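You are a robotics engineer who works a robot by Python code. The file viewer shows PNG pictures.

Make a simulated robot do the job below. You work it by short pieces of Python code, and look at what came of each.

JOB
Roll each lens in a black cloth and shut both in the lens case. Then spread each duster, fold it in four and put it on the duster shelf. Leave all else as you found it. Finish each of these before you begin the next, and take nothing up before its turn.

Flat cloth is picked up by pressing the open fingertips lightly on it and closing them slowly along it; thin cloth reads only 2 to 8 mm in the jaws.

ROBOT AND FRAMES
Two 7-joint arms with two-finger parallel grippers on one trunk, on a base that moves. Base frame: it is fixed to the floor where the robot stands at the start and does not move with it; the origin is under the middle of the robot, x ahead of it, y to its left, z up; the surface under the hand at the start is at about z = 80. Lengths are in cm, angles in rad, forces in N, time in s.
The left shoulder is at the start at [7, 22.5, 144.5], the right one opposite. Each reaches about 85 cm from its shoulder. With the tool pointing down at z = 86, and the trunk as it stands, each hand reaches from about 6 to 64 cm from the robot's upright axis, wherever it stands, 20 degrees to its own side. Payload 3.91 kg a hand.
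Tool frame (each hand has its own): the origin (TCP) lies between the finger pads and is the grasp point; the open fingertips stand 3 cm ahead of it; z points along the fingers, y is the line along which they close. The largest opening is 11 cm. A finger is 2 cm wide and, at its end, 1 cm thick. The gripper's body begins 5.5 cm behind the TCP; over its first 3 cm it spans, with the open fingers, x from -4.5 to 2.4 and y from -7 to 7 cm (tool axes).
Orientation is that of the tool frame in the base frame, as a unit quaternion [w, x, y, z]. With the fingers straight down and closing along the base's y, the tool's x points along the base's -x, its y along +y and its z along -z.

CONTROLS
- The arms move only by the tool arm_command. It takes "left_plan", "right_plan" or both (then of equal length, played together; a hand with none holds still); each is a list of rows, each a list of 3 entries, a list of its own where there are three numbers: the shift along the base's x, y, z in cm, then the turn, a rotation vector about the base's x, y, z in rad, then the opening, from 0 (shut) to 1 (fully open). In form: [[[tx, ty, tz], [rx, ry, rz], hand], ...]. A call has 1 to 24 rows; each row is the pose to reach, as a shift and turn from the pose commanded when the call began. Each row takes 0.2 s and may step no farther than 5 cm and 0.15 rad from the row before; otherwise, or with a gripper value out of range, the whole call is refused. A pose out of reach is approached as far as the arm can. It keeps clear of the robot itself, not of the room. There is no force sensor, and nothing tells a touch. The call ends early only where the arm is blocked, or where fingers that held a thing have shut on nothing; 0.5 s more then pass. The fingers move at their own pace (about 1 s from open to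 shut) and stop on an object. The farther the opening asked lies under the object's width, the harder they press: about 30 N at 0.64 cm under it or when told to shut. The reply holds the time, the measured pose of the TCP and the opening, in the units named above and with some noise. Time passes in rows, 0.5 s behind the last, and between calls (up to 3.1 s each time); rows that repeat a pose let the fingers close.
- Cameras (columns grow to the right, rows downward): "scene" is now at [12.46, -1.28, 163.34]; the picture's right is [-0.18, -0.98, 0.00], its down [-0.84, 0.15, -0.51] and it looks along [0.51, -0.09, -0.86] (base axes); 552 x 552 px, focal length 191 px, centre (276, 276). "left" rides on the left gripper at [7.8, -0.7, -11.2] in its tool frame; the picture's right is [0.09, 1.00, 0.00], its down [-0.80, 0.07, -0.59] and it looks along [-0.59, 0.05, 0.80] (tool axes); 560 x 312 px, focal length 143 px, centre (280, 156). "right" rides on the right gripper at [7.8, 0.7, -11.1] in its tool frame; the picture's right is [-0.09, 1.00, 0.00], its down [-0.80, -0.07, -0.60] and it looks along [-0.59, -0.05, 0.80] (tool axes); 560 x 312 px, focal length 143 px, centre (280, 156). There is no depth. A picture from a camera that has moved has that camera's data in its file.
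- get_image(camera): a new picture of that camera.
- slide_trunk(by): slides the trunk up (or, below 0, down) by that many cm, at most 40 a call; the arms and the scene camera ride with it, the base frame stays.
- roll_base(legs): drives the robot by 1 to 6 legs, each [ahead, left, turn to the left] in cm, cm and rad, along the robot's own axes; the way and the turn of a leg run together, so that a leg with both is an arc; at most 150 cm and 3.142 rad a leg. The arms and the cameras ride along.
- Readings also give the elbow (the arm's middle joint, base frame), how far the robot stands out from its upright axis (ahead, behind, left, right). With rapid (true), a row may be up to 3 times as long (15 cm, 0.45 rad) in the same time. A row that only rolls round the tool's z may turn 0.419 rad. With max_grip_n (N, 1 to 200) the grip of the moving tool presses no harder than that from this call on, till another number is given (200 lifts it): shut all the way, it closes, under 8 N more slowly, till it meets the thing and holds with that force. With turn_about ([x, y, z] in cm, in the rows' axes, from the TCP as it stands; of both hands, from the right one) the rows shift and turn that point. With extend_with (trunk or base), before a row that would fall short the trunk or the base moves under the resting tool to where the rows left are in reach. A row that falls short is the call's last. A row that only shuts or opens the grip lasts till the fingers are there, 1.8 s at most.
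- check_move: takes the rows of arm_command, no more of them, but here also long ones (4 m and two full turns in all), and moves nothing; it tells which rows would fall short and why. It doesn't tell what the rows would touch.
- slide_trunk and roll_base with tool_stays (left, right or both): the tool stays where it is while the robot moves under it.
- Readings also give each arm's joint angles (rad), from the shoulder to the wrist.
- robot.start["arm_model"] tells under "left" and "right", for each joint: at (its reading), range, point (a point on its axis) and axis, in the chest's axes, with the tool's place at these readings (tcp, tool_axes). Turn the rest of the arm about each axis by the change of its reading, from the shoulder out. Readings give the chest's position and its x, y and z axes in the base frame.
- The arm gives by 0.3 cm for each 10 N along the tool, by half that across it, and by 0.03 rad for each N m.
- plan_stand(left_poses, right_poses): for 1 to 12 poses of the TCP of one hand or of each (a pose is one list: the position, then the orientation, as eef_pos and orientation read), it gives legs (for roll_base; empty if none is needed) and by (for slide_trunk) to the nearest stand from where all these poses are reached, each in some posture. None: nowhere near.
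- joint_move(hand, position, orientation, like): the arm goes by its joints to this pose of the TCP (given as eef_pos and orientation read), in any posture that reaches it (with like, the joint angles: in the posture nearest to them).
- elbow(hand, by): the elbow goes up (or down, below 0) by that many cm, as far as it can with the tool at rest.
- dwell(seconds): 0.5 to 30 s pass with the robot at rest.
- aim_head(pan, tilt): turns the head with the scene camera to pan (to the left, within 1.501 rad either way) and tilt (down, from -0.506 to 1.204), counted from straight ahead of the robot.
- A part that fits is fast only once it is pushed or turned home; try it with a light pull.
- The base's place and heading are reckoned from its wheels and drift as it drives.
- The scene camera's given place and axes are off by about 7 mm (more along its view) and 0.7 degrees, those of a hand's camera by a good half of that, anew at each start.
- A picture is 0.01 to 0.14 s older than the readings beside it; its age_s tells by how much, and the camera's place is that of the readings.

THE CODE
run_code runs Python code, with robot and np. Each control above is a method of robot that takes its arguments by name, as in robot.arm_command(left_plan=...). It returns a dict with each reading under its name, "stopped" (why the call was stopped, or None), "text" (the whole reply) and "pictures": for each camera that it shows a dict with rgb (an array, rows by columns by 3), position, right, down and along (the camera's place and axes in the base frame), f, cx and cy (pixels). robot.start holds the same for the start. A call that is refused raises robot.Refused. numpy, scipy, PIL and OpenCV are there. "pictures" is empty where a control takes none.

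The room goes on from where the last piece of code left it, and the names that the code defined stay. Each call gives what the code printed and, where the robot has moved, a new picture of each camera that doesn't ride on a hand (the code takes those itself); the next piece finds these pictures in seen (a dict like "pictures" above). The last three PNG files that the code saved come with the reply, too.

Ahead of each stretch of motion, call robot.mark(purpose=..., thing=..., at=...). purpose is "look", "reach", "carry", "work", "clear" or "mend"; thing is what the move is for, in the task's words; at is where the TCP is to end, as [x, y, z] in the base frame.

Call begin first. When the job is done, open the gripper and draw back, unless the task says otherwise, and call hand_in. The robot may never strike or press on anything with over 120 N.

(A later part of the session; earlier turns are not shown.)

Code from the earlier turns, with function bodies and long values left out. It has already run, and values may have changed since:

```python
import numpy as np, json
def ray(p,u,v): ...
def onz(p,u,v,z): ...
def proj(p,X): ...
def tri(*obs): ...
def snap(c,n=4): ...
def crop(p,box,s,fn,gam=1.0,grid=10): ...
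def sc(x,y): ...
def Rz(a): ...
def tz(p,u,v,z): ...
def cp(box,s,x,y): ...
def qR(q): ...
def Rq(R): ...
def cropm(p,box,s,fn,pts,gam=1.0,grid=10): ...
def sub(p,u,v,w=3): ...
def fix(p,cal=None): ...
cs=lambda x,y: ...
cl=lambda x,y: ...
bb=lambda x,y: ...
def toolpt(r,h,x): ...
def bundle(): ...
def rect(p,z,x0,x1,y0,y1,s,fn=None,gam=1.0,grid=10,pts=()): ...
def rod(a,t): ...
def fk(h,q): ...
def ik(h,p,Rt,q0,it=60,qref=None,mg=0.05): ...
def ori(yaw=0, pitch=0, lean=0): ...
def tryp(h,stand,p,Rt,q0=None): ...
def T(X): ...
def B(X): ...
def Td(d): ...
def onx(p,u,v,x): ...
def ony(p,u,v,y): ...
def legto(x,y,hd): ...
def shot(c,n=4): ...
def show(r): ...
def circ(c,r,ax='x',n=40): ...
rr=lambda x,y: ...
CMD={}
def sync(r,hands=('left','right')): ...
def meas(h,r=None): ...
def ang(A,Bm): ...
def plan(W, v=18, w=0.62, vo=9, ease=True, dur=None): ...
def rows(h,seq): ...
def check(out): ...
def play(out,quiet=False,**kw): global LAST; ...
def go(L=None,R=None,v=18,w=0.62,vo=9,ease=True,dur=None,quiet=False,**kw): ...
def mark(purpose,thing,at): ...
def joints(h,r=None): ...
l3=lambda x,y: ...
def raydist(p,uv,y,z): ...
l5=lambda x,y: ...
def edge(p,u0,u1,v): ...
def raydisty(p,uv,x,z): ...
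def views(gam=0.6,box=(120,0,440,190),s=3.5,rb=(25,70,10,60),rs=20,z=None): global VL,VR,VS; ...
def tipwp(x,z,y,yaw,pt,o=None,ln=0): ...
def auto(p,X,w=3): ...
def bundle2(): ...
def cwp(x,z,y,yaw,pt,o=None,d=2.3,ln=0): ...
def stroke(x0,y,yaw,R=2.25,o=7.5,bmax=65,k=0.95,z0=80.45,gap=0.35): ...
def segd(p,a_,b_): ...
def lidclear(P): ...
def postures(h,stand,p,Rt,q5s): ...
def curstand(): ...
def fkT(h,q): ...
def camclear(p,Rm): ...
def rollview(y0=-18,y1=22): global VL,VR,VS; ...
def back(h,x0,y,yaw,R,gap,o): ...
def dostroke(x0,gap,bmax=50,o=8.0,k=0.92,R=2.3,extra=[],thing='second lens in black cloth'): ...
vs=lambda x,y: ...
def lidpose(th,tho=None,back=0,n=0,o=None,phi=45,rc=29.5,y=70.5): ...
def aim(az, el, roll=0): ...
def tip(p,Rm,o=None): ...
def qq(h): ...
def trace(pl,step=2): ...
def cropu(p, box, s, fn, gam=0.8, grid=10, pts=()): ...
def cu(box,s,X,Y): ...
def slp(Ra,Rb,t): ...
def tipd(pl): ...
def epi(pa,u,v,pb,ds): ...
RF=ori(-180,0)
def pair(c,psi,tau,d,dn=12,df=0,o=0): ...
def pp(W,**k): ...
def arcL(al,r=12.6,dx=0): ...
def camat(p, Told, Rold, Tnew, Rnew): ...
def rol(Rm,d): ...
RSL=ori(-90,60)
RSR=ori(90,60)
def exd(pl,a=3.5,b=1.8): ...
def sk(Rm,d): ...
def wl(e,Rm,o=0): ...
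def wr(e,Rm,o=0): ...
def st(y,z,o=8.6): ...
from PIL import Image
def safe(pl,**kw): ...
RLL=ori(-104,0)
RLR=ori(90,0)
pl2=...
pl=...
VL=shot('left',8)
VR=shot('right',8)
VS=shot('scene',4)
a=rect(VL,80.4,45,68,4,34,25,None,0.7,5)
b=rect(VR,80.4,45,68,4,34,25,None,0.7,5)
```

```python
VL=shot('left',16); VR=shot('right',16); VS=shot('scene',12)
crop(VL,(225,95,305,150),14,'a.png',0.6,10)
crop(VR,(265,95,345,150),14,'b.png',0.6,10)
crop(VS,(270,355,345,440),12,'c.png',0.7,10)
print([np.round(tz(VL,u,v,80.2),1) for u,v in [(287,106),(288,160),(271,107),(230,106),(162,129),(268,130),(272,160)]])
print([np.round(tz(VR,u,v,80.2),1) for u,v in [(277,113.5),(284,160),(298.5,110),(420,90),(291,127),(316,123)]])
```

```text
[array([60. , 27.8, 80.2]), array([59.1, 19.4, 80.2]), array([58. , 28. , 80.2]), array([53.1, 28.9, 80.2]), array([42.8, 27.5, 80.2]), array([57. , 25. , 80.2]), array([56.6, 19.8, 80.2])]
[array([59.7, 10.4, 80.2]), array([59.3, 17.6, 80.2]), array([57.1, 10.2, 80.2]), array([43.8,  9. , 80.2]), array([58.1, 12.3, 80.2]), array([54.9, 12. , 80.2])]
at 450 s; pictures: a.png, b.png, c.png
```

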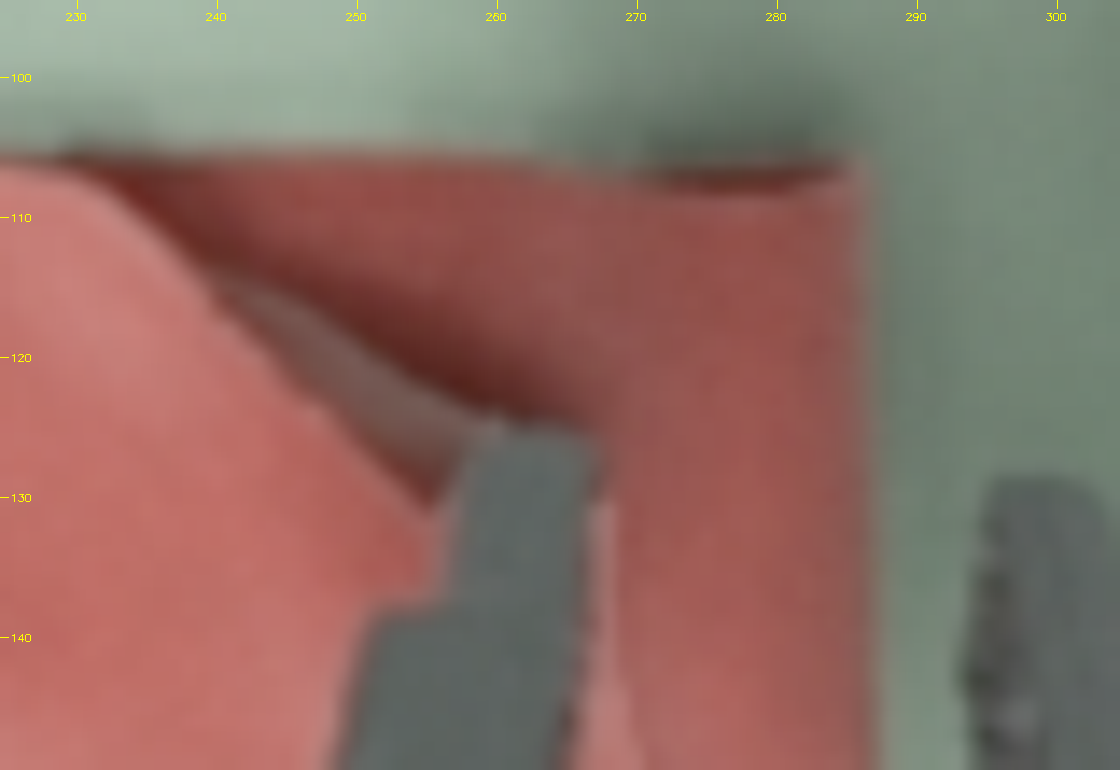

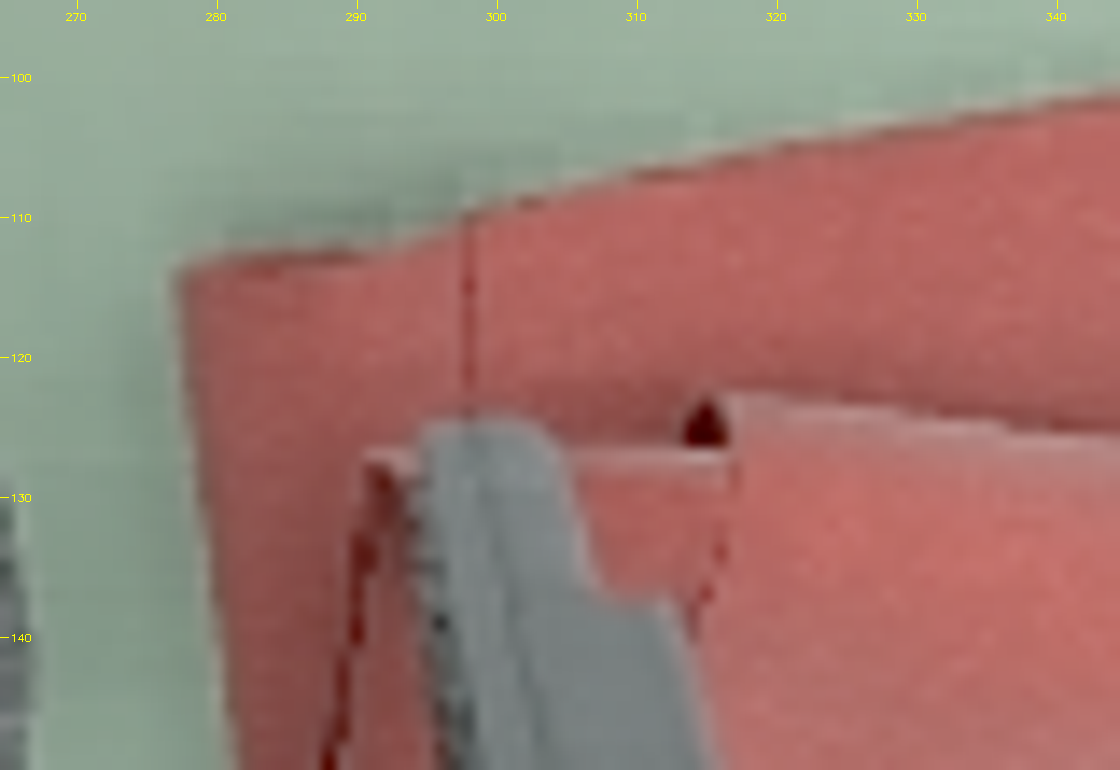

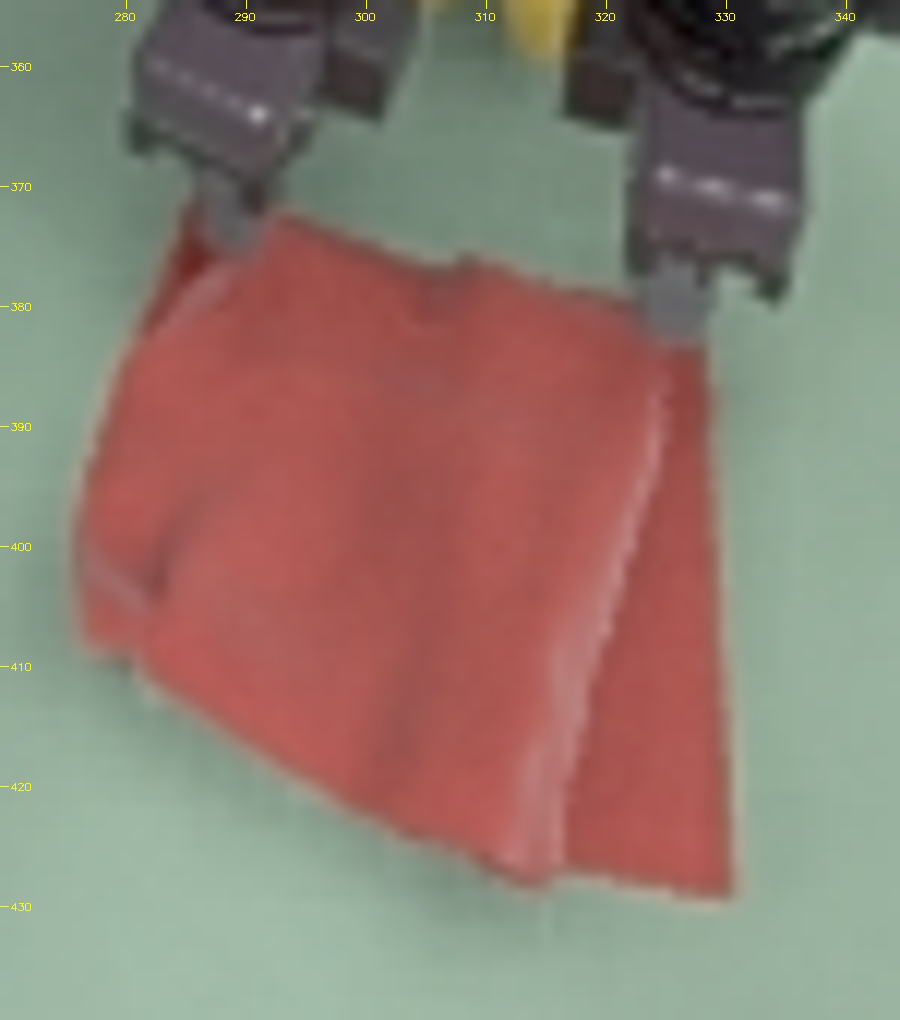

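```python
RLL=ori(-96,0)
mark('mend','red duster, far left corner',[57.7,26.7,83])
pl=plan({'left':[tip((58.9,26.6,81.2),RLL,3.2),tip((58.9,26.6,80.0),RLL,3.2),tip((57.7,26.72,80.0),RLL,0),tip((57.7,26.72,80.0),RLL,0)]},dur=[0.6,0.6,1.6,0.6],ease=False)
safe(pl)
w=meas('left')[2];print('w',w)
if w>0.12:
    mark('mend','red duster, draw the pleat out',[58,33,85])
    safe(plan({'left':[tip((58.3,28.5,81.8),RLL,0),tip((58.6,33,82.3),ori(-92,0),0)]},v=7))
VL=shot('left',8); VR=shot('right',8)
crop(VL,(160,60,420,190),4.5,'a.png',0.7,20)
crop(VR,(220,80,380,180),7,'b.png',0.7,10)
```

```text
left [57.73 26.66 83.34] err [ 0.03 -0.06  0.34] aerr 0.008 w 0.26 q [ 1.08  0.07 -1.48  0.54 -1.16 -0.29  0.28] elb [ 34.02  39.75 121.1 ]
t 454.6 chest 135.09 rows 17
w 0.26
left [58.55 32.98 85.31] err [-0.05 -0.02  0.01] aerr 0.007 w 0.26 q [ 1.1   0.25 -1.43  0.69 -1.21 -0.3   0.31] elb [ 33.83  45.08 121.9 ]
t 457.3 chest 135.08 rows 8
at 457 s; pictures: scene, a.png, b.png
```

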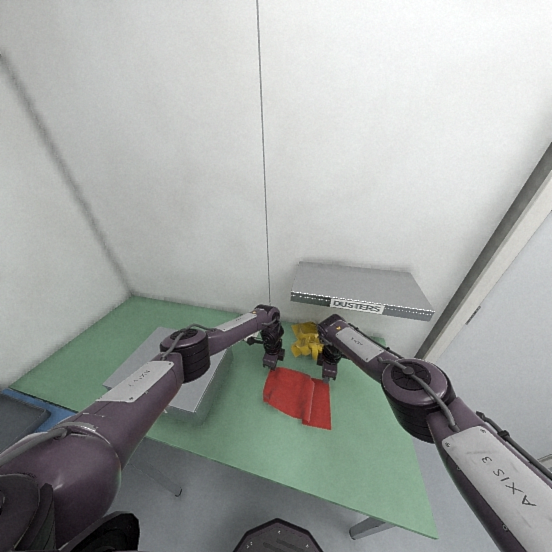

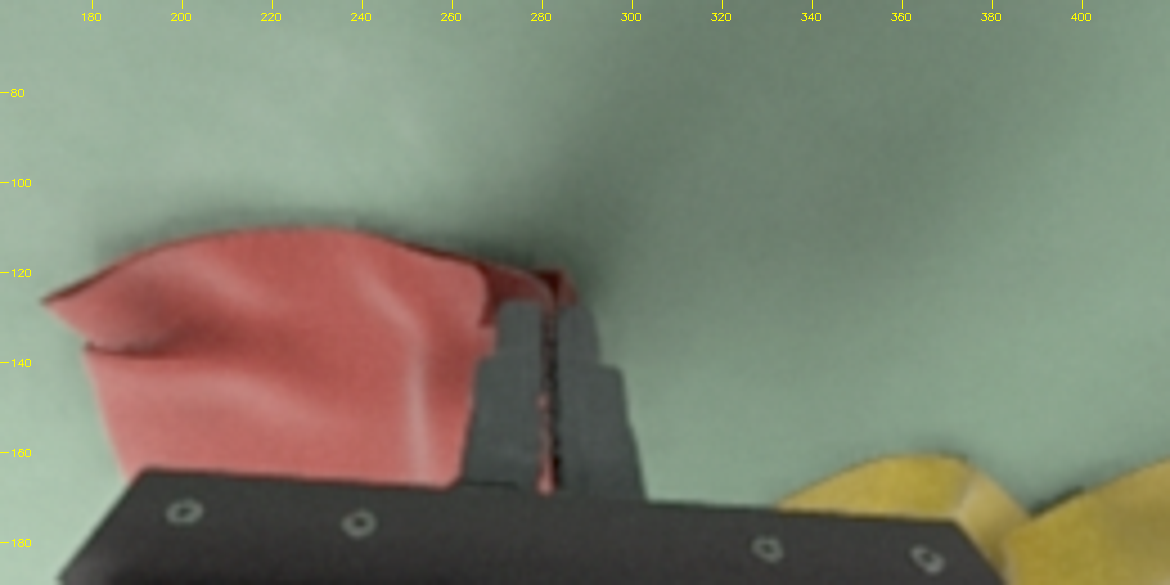

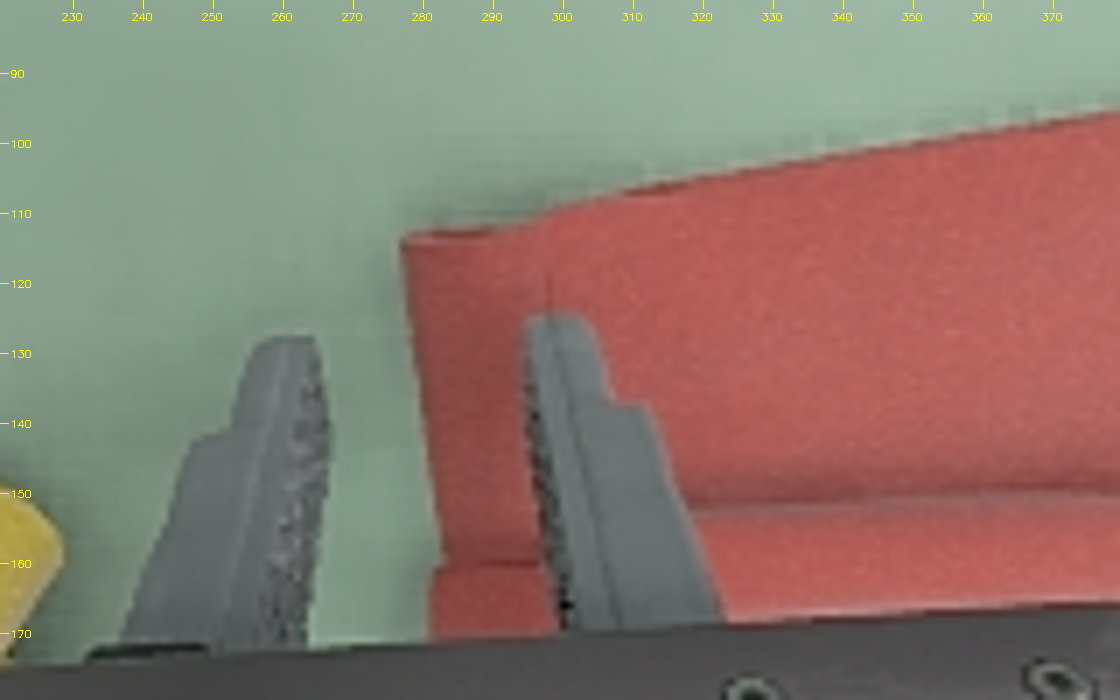

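```python
print(meas('right')[0],CMD['right'][0])
RLR=ori(92,0)
mark('mend','red duster, far right corner',[57.7,11.4,83])
pl=plan({'right':[tip((58.95,11.4,81.2),RLR,3.2),tip((58.95,11.4,80.05),RLR,3.2),tip((57.75,11.36,80.05),RLR,0),tip((57.75,11.36,80.05),RLR,0)]},dur=[0.6,0.6,1.6,0.6],ease=False)
safe(pl)
VR=shot('right',8)
crop(VR,(220,80,380,180),7,'b.png',0.7,10)
```

```text
[59.43 11.82 85.92] [59.1 11.6 86. ]
right [58.16 11.58 83.28] err [0.41 0.22 0.23] aerr 0.006 w 0.0 q [ 1.24 -0.15 -2.27  0.49 -0.94  0.36  0.83] elb [ 34.68   0.5  124.5 ]
t 466.0 chest 135.09 rows 17
at 466 s; pictures: scene, b.png
```

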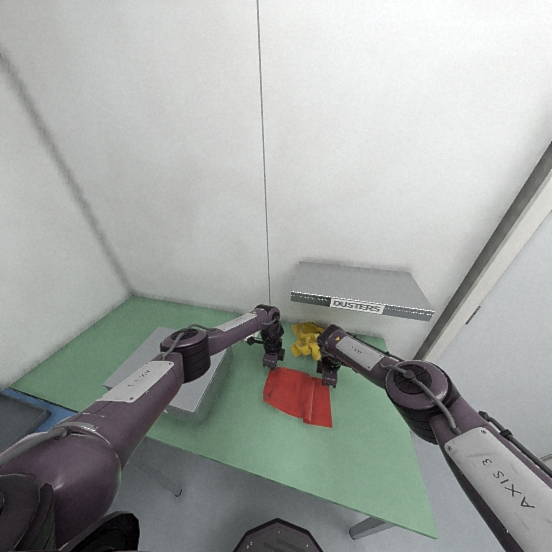

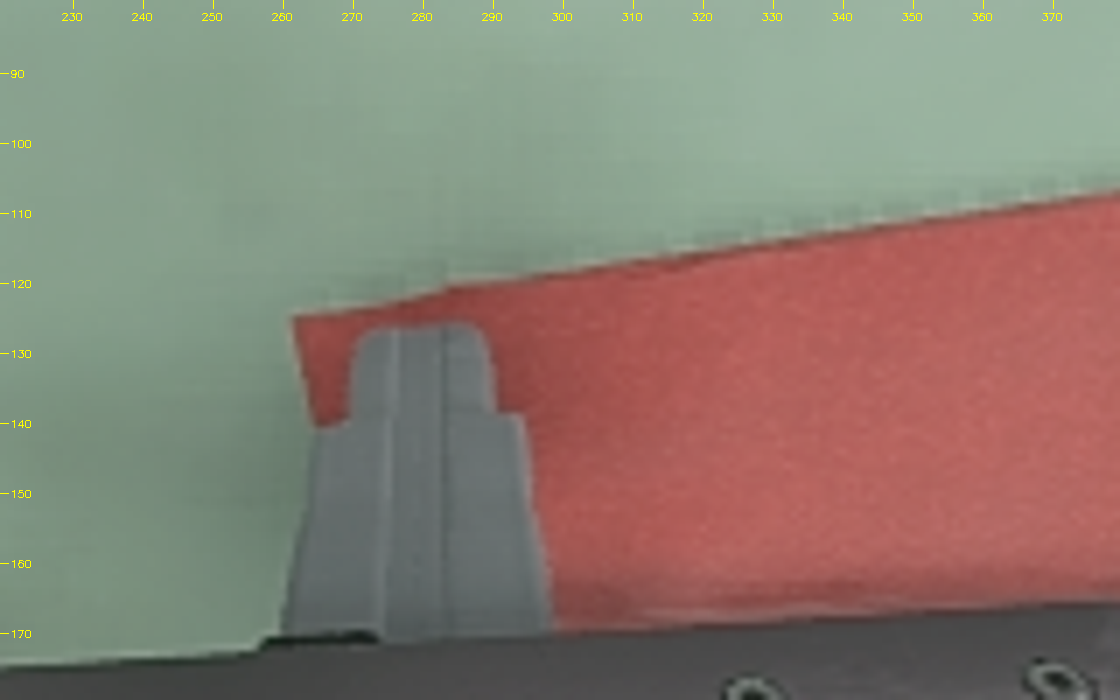

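```python
CMD['right'][0]=CMD['right'][0]+np.array([0.35,0.21,-0.08])
mark('mend','red duster, far right corner again',[57.9,11.4,83])
safe(plan({'right':[tip((58.2,11.55,81.4),RLR,0),tip((58.8,11.4,82.0),RLR,3.0)]},dur=[0.4,0.6],ease=False))
LAST=robot.slide_trunk(by=-5,tool_stays='both');print(LAST['stopped'])
for h in CMD: print(h,meas(h)[0]-CMD[h][0],meas(h)[2],qq(h))
VR=shot('right',8)
crop(VR,(220,80,380,180),7,'b.png',0.7,10)
```

```text
right [58.4  11.21 85.08] err [-0.4  -0.19  0.08] aerr 0.005 w 3.01 q [ 1.3  -0.1  -2.22  0.58 -0.97  0.33  0.83] elb [ 35.5   -0.99 126.  ]
t 468.1 chest 135.08 rows 5
None
left [-0.08 -0.    0.13] 0.26 [ 1.17  0.34 -1.43  0.87 -1.32 -0.29  0.43]
right [-0.47 -0.23  0.19] 3.01 [ 1.44  0.   -2.15  0.82 -1.03  0.27  0.89]
at 470 s; pictures: scene, b.png
```

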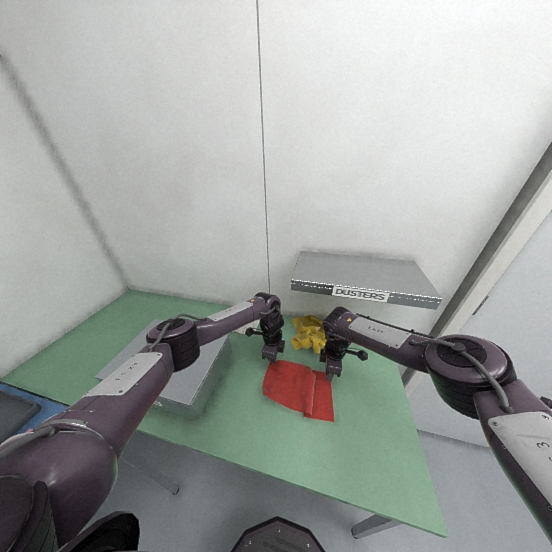

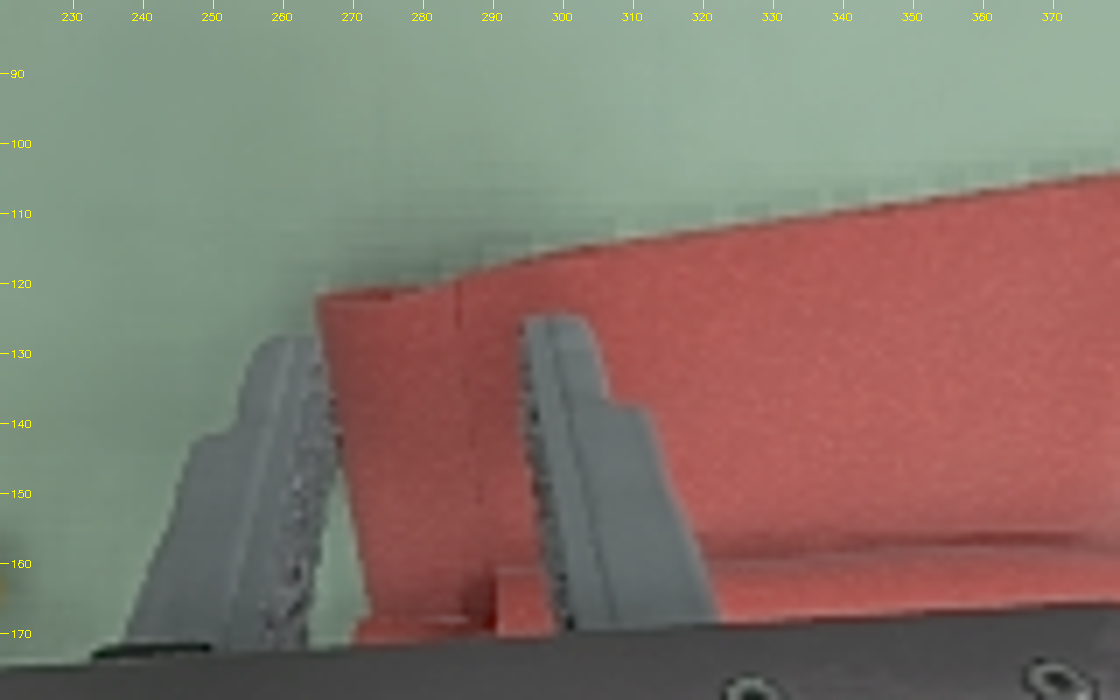

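```python
sync(LAST);CMD['left'][2]=0;CMD['right'][2]=3.0
pts=[tz(VR,u,v,80.3) for u,v in [(264.8,122),(272,160),(285.5,120)]];print(np.round(pts,2))
xe=pts[0][0];ye=pts[0][1]
RLR=ori(92,-6)
xc=xe-0.95;yc=ye+1.15
mark('mend','red duster, far right corner again',[xc,yc,83])
pl=plan({'right':[tip((xc,yc,81.2),RLR,2.8),tip((xc,yc,80.1),RLR,2.8),tip((xc-0.6,yc,79.98),RLR,0),tip((xc-0.6,yc,79.98),RLR,0)]},dur=[0.6,0.6,1.8,0.6],ease=False)
safe(pl)
VR=shot('right',8)
crop(VR,(220,80,380,180),7,'b.png',0.7,10)
```

```text
[[60.16 10.41 80.3 ]
 [59.78 16.2  80.3 ]
 [57.69 10.28 80.3 ]]
right [59.22 11.72 83.23] err [0.3  0.17 0.27] aerr 0.007 w 0.19 q [ 1.31 -0.24 -2.47  0.37 -0.99  0.7   0.86] elb [ 34.65   2.92 121.2 ]
t 474.8 chest 130.06 rows 18
at 475 s; pictures: scene, b.png
```

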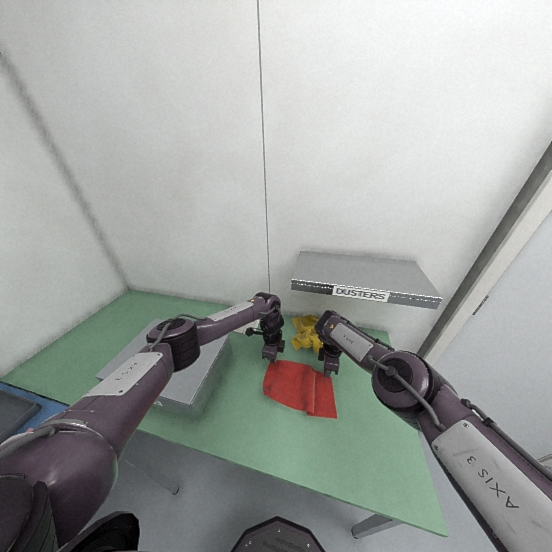

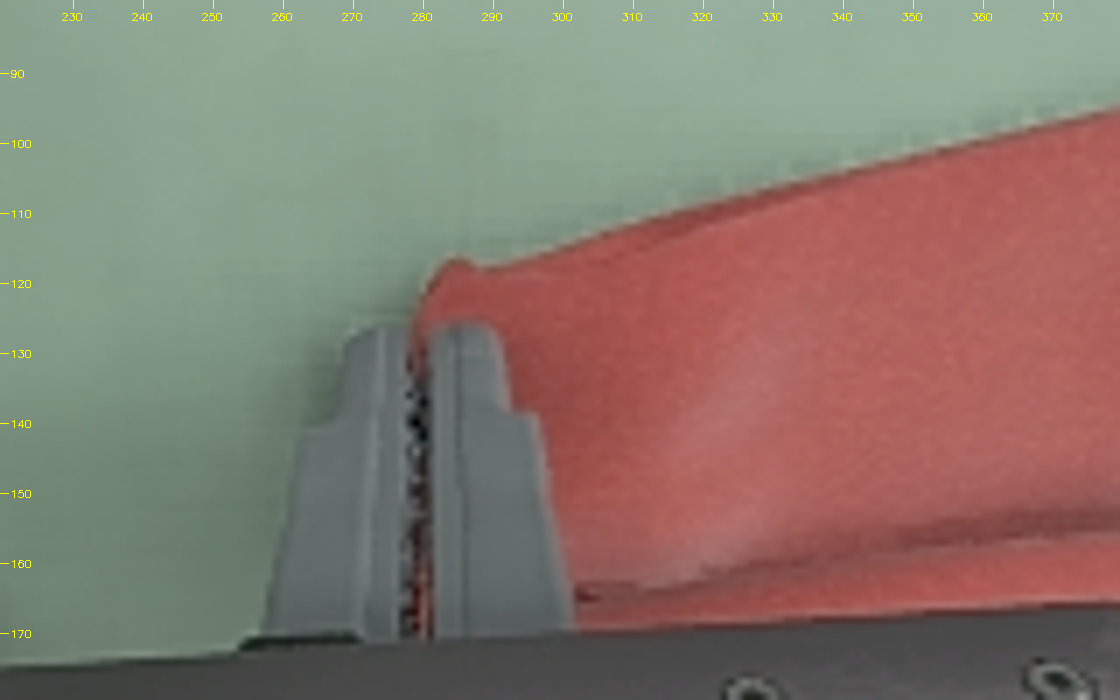

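```python
mark('mend','red duster, lift and stretch its far edge',[55,3.5,91])
pl=plan({'left':[tip((57.8,33,84),ori(-91,4),0),tip((56,33,90),ori(-90,20),0)],
         'right':[tip((57.8,9.5,83),ori(91,2),0),tip((56,3.6,90),ori(90,20),0)]},v=9)
safe(pl)
VL=shot('left',4); VR=shot('right',4); VS=shot('scene',4)
crop(VL,(160,40,420,190),4.5,'a.png',0.7,20)
crop(VR,(160,40,420,190),4.5,'b.png',0.7,20)
crop(VS,(230,300,380,440),7,'c.png',0.7,20)
```

```text
left [55.03 33.03 92.78] err [ 0.05  0.03 -0.04] aerr 0.006 w 0.26 q [ 1.13  0.69 -1.35  1.62 -1.24 -0.61  0.77] elb [ 29.7   57.17 120.01]
right [55.1   3.66 92.75] err [ 0.12  0.06 -0.07] aerr 0.004 w 0.19 q [ 1.65  0.53 -2.08  1.65 -0.94 -0.28  1.09] elb [ 33.94 -19.07 131.1 ]
t 478.0 chest 130.06 rows 10
at 478 s; pictures: scene, a.png, b.png, c.png
```

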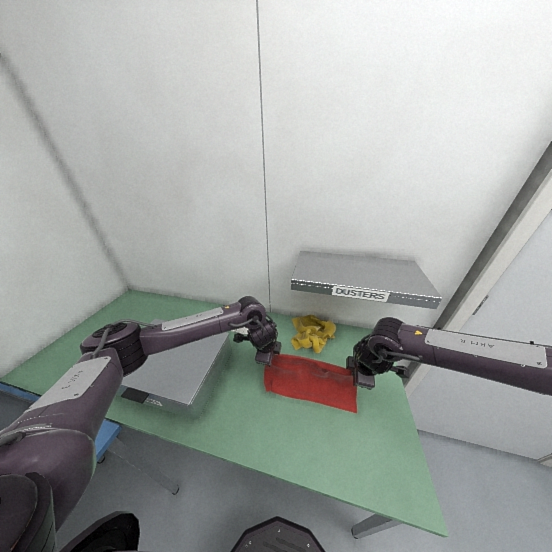

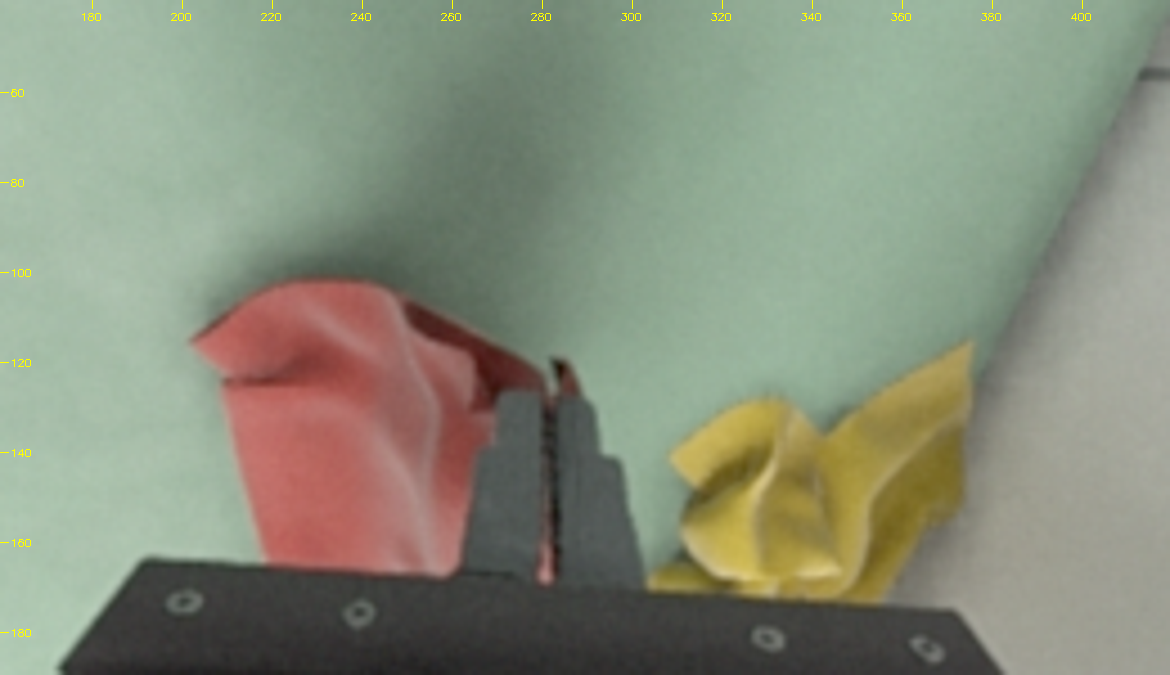

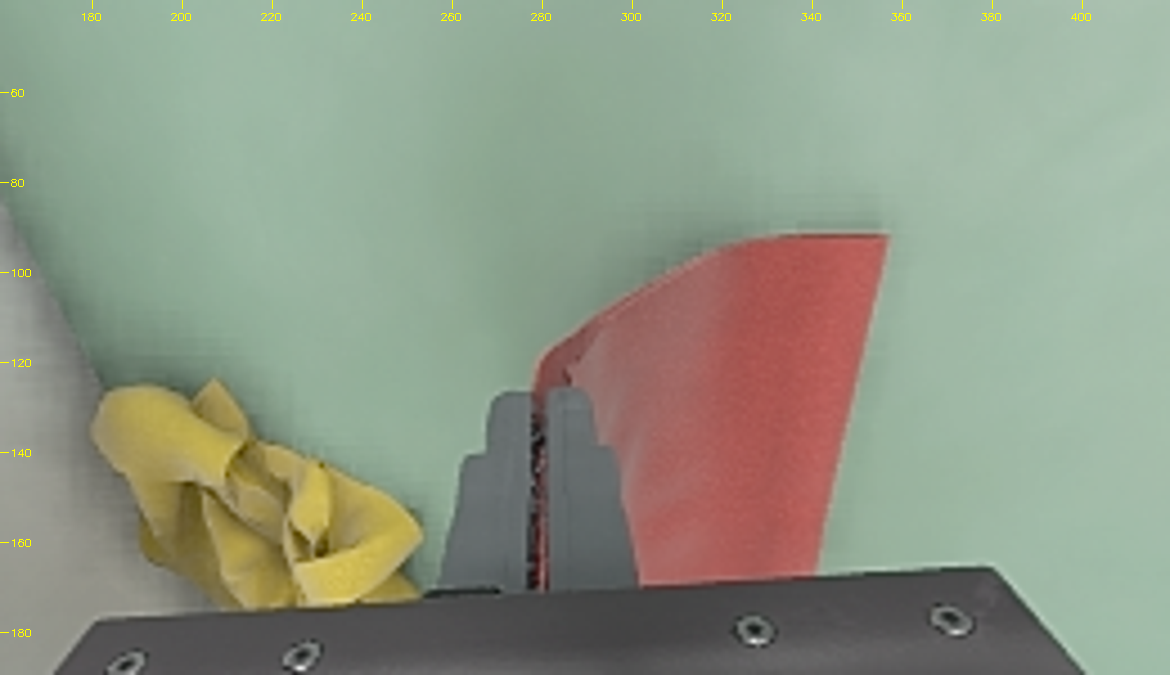

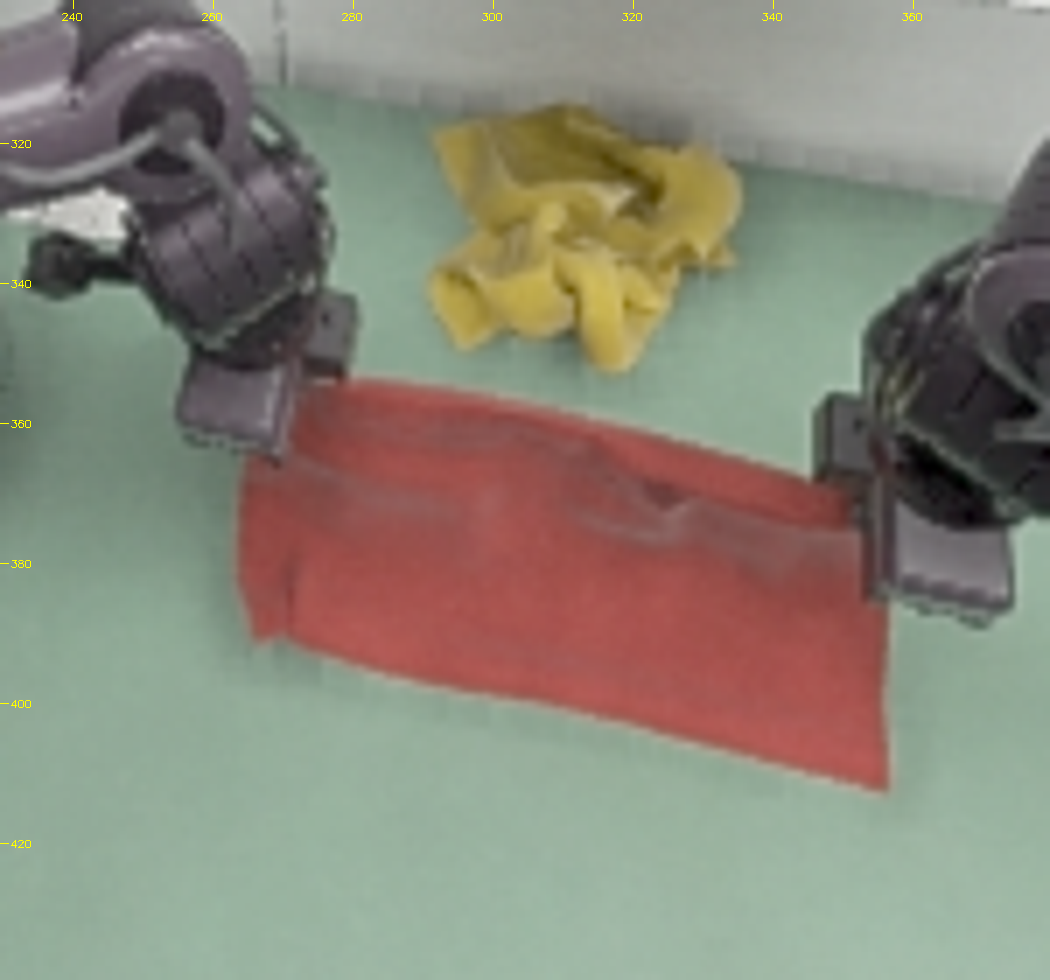

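```python
mark('mend','red duster, let it hang open',[55,3.2,118])
pl=plan({'left':[tip((55.5,33,102),ori(-90,40),0),tip((57.5,33,117.5),RSL,0)],
         'right':[tip((55.5,3.3,102),ori(90,40),0),tip((57.5,3.1,117.5),RSR,0)]},v=14)
safe(pl)
VL=shot('left',4); VR=shot('right',4); VS=shot('scene',4)
crop(VL,(100,20,420,220),3.6,'a.png',0.7,20)
crop(VR,(140,20,460,220),3.6,'b.png',0.7,20)
crop(VS,(210,250,410,420),5.5,'c.png',0.7,20)
```

```text
left [ 54.97  33.04 118.98] err [ 0.07  0.04 -0.02] aerr 0.007 w 0.26 q [ 1.66  0.91 -1.45  2.21 -1.35 -0.85  1.18] elb [ 27.44  61.97 131.9 ]
right [ 55.02   3.14 118.89] err [ 0.12  0.04 -0.11] aerr 0.005 w 0.19 q [ 2.1   0.76 -1.95  2.21 -1.15 -0.73  1.36] elb [ 27.27 -24.86 141.  ]
t 480.9 chest 129.89 rows 12
at 482 s; pictures: scene, a.png, b.png, c.png
```

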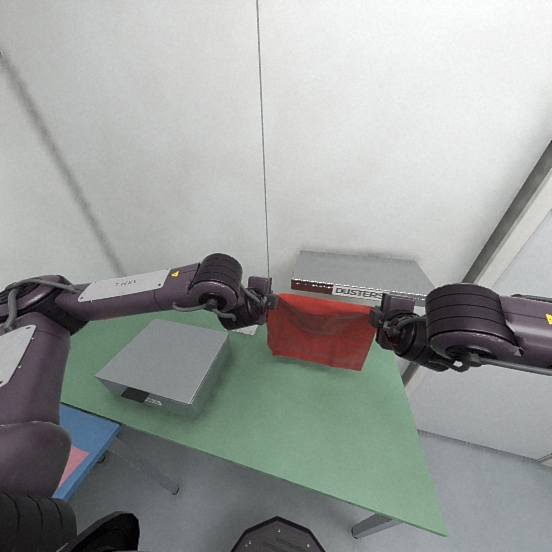

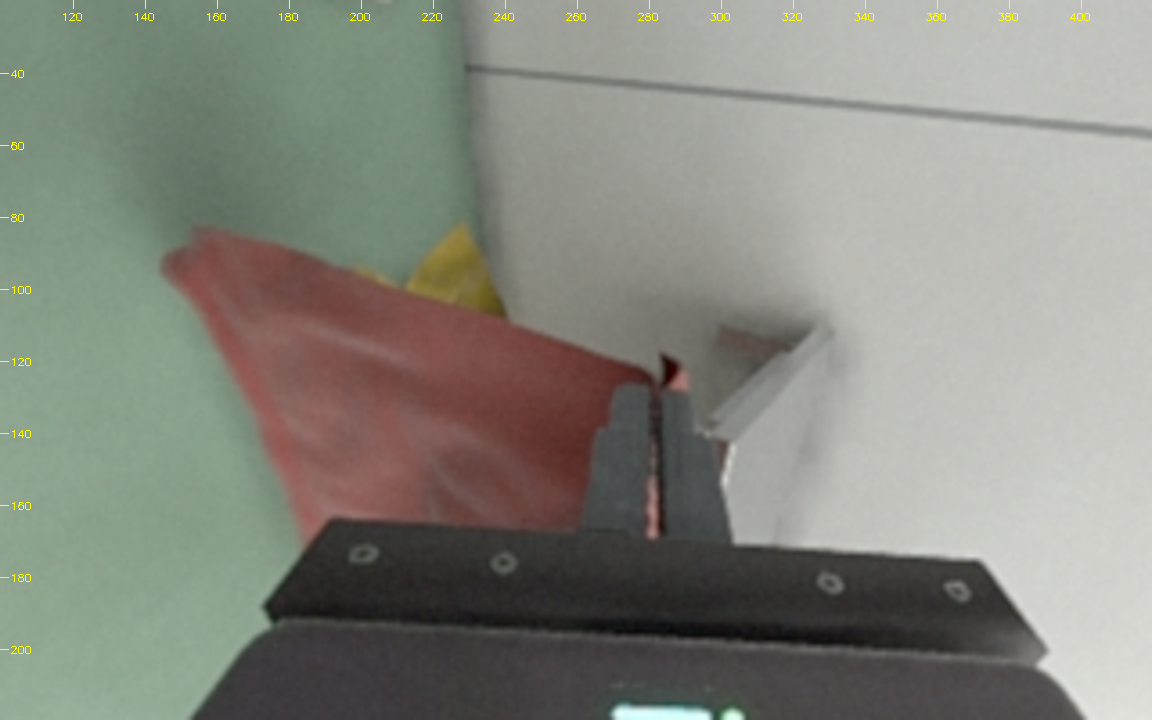

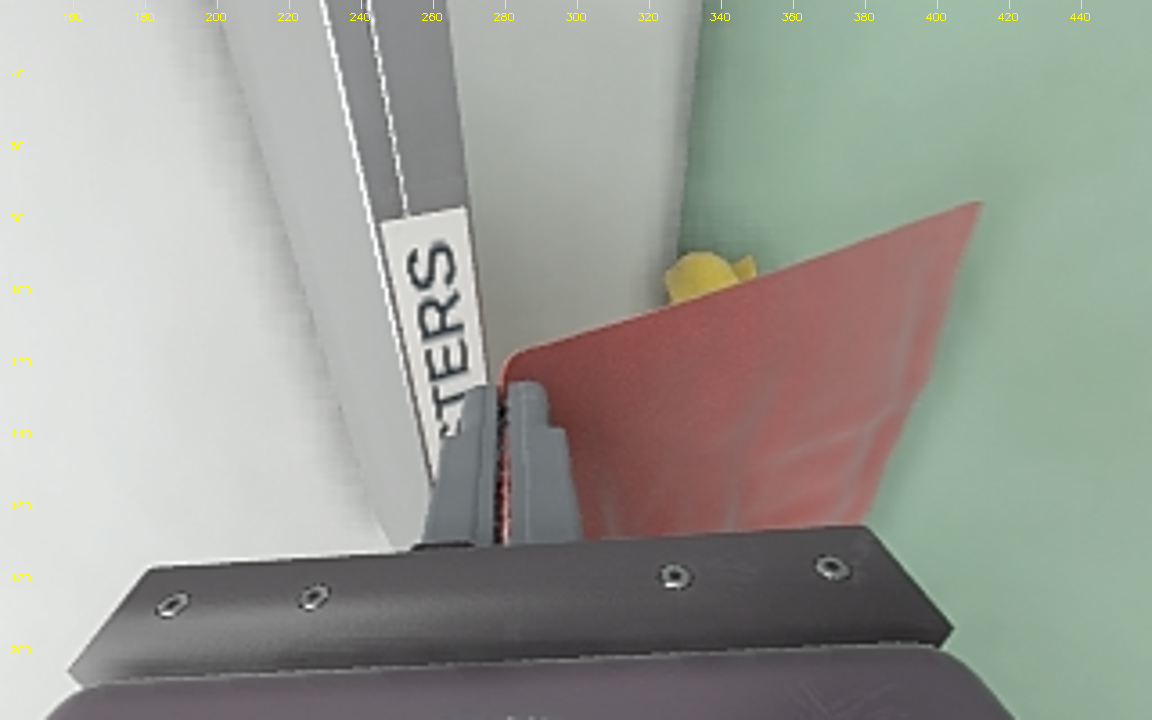

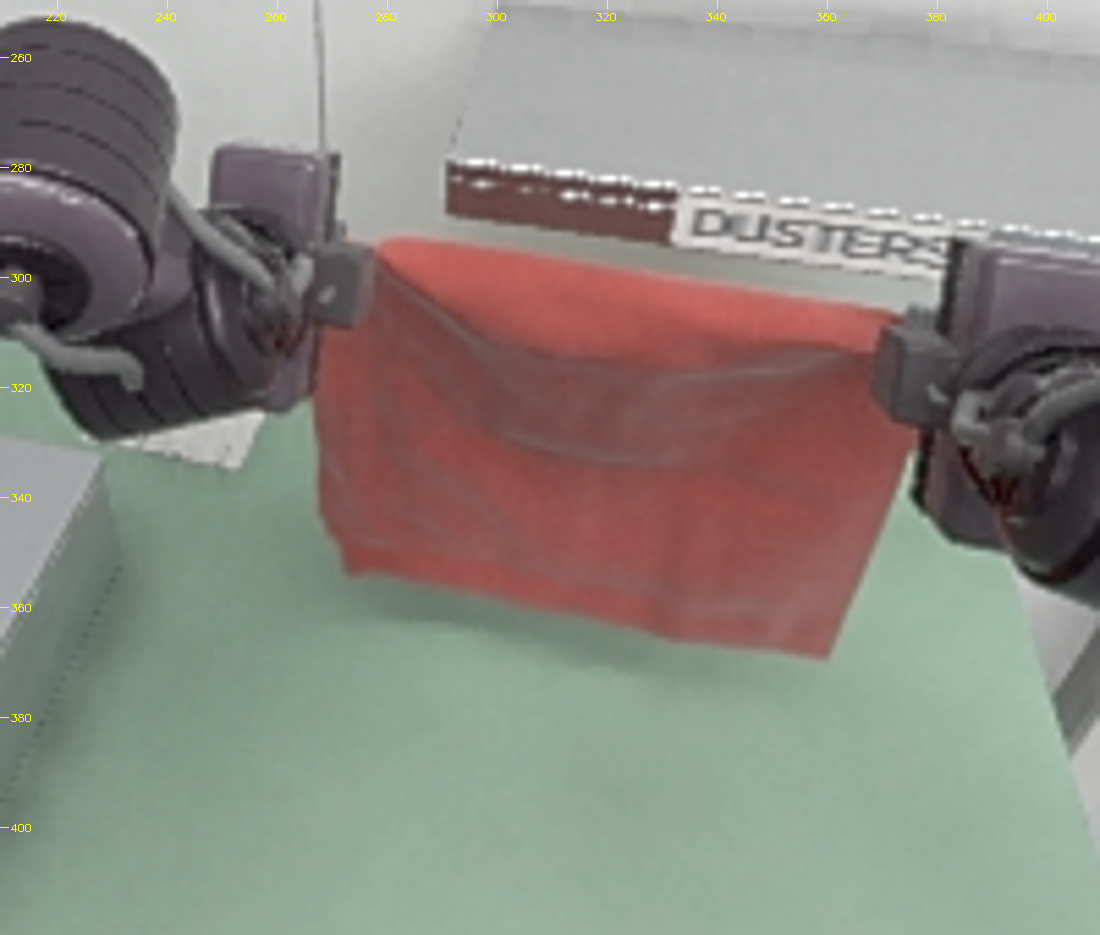

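```python
VL=shot('left',12); VR=shot('right',12); VS=shot('scene',12)
crop(VL,(135,70,215,170),10,'a.png',0.7,10)
crop(VR,(345,65,425,170),10,'b.png',0.7,10)
crop(VS,(258,325,378,380),10,'c.png',0.7,10)
print([np.round(ony(VR,u,v,2.0),1) for u,v in [(282,118),(320,106),(360,92.5),(400,79),(409,76),(413,75.5)]])
print([np.round(ony(VL,u,v,34.2),1) for u,v in [(280,123),(240,109),(200,96),(170,86),(155,83),(145,93)]])
X,e=tri((VR,413,75.5),(VS,360.3,369.3));print(T(X),e)
X,e=tri((VL,145,93),(VS,272.5,354.3));print(T(X),e)
```

```text
[array([ 59.2,   2. , 116.1]), array([ 59.3,   2. , 110.1]), array([ 59.8,   2. , 101.5]), array([60.5,  2. , 89.1]), array([60.7,  2. , 85.6]), array([60.3,  2. , 84.8])]
[array([ 58.1,  34.2, 116.8]), array([ 58.4,  34.2, 110.3]), array([ 58.5,  34.2, 102. ]), array([58.6, 34.2, 93.7]), array([57.9, 34.2, 90.3]), array([53.8, 34.2, 96.2])]
[58.83  1.34 88.33] [array([ 1.1, -0.4]), array([-0.2, -0.4])]
[56.08 32.59 89.72] [array([0.6, 0.2]), array([-0.2,  0.2])]
at 482 s; pictures: a.png, b.png, c.png
```

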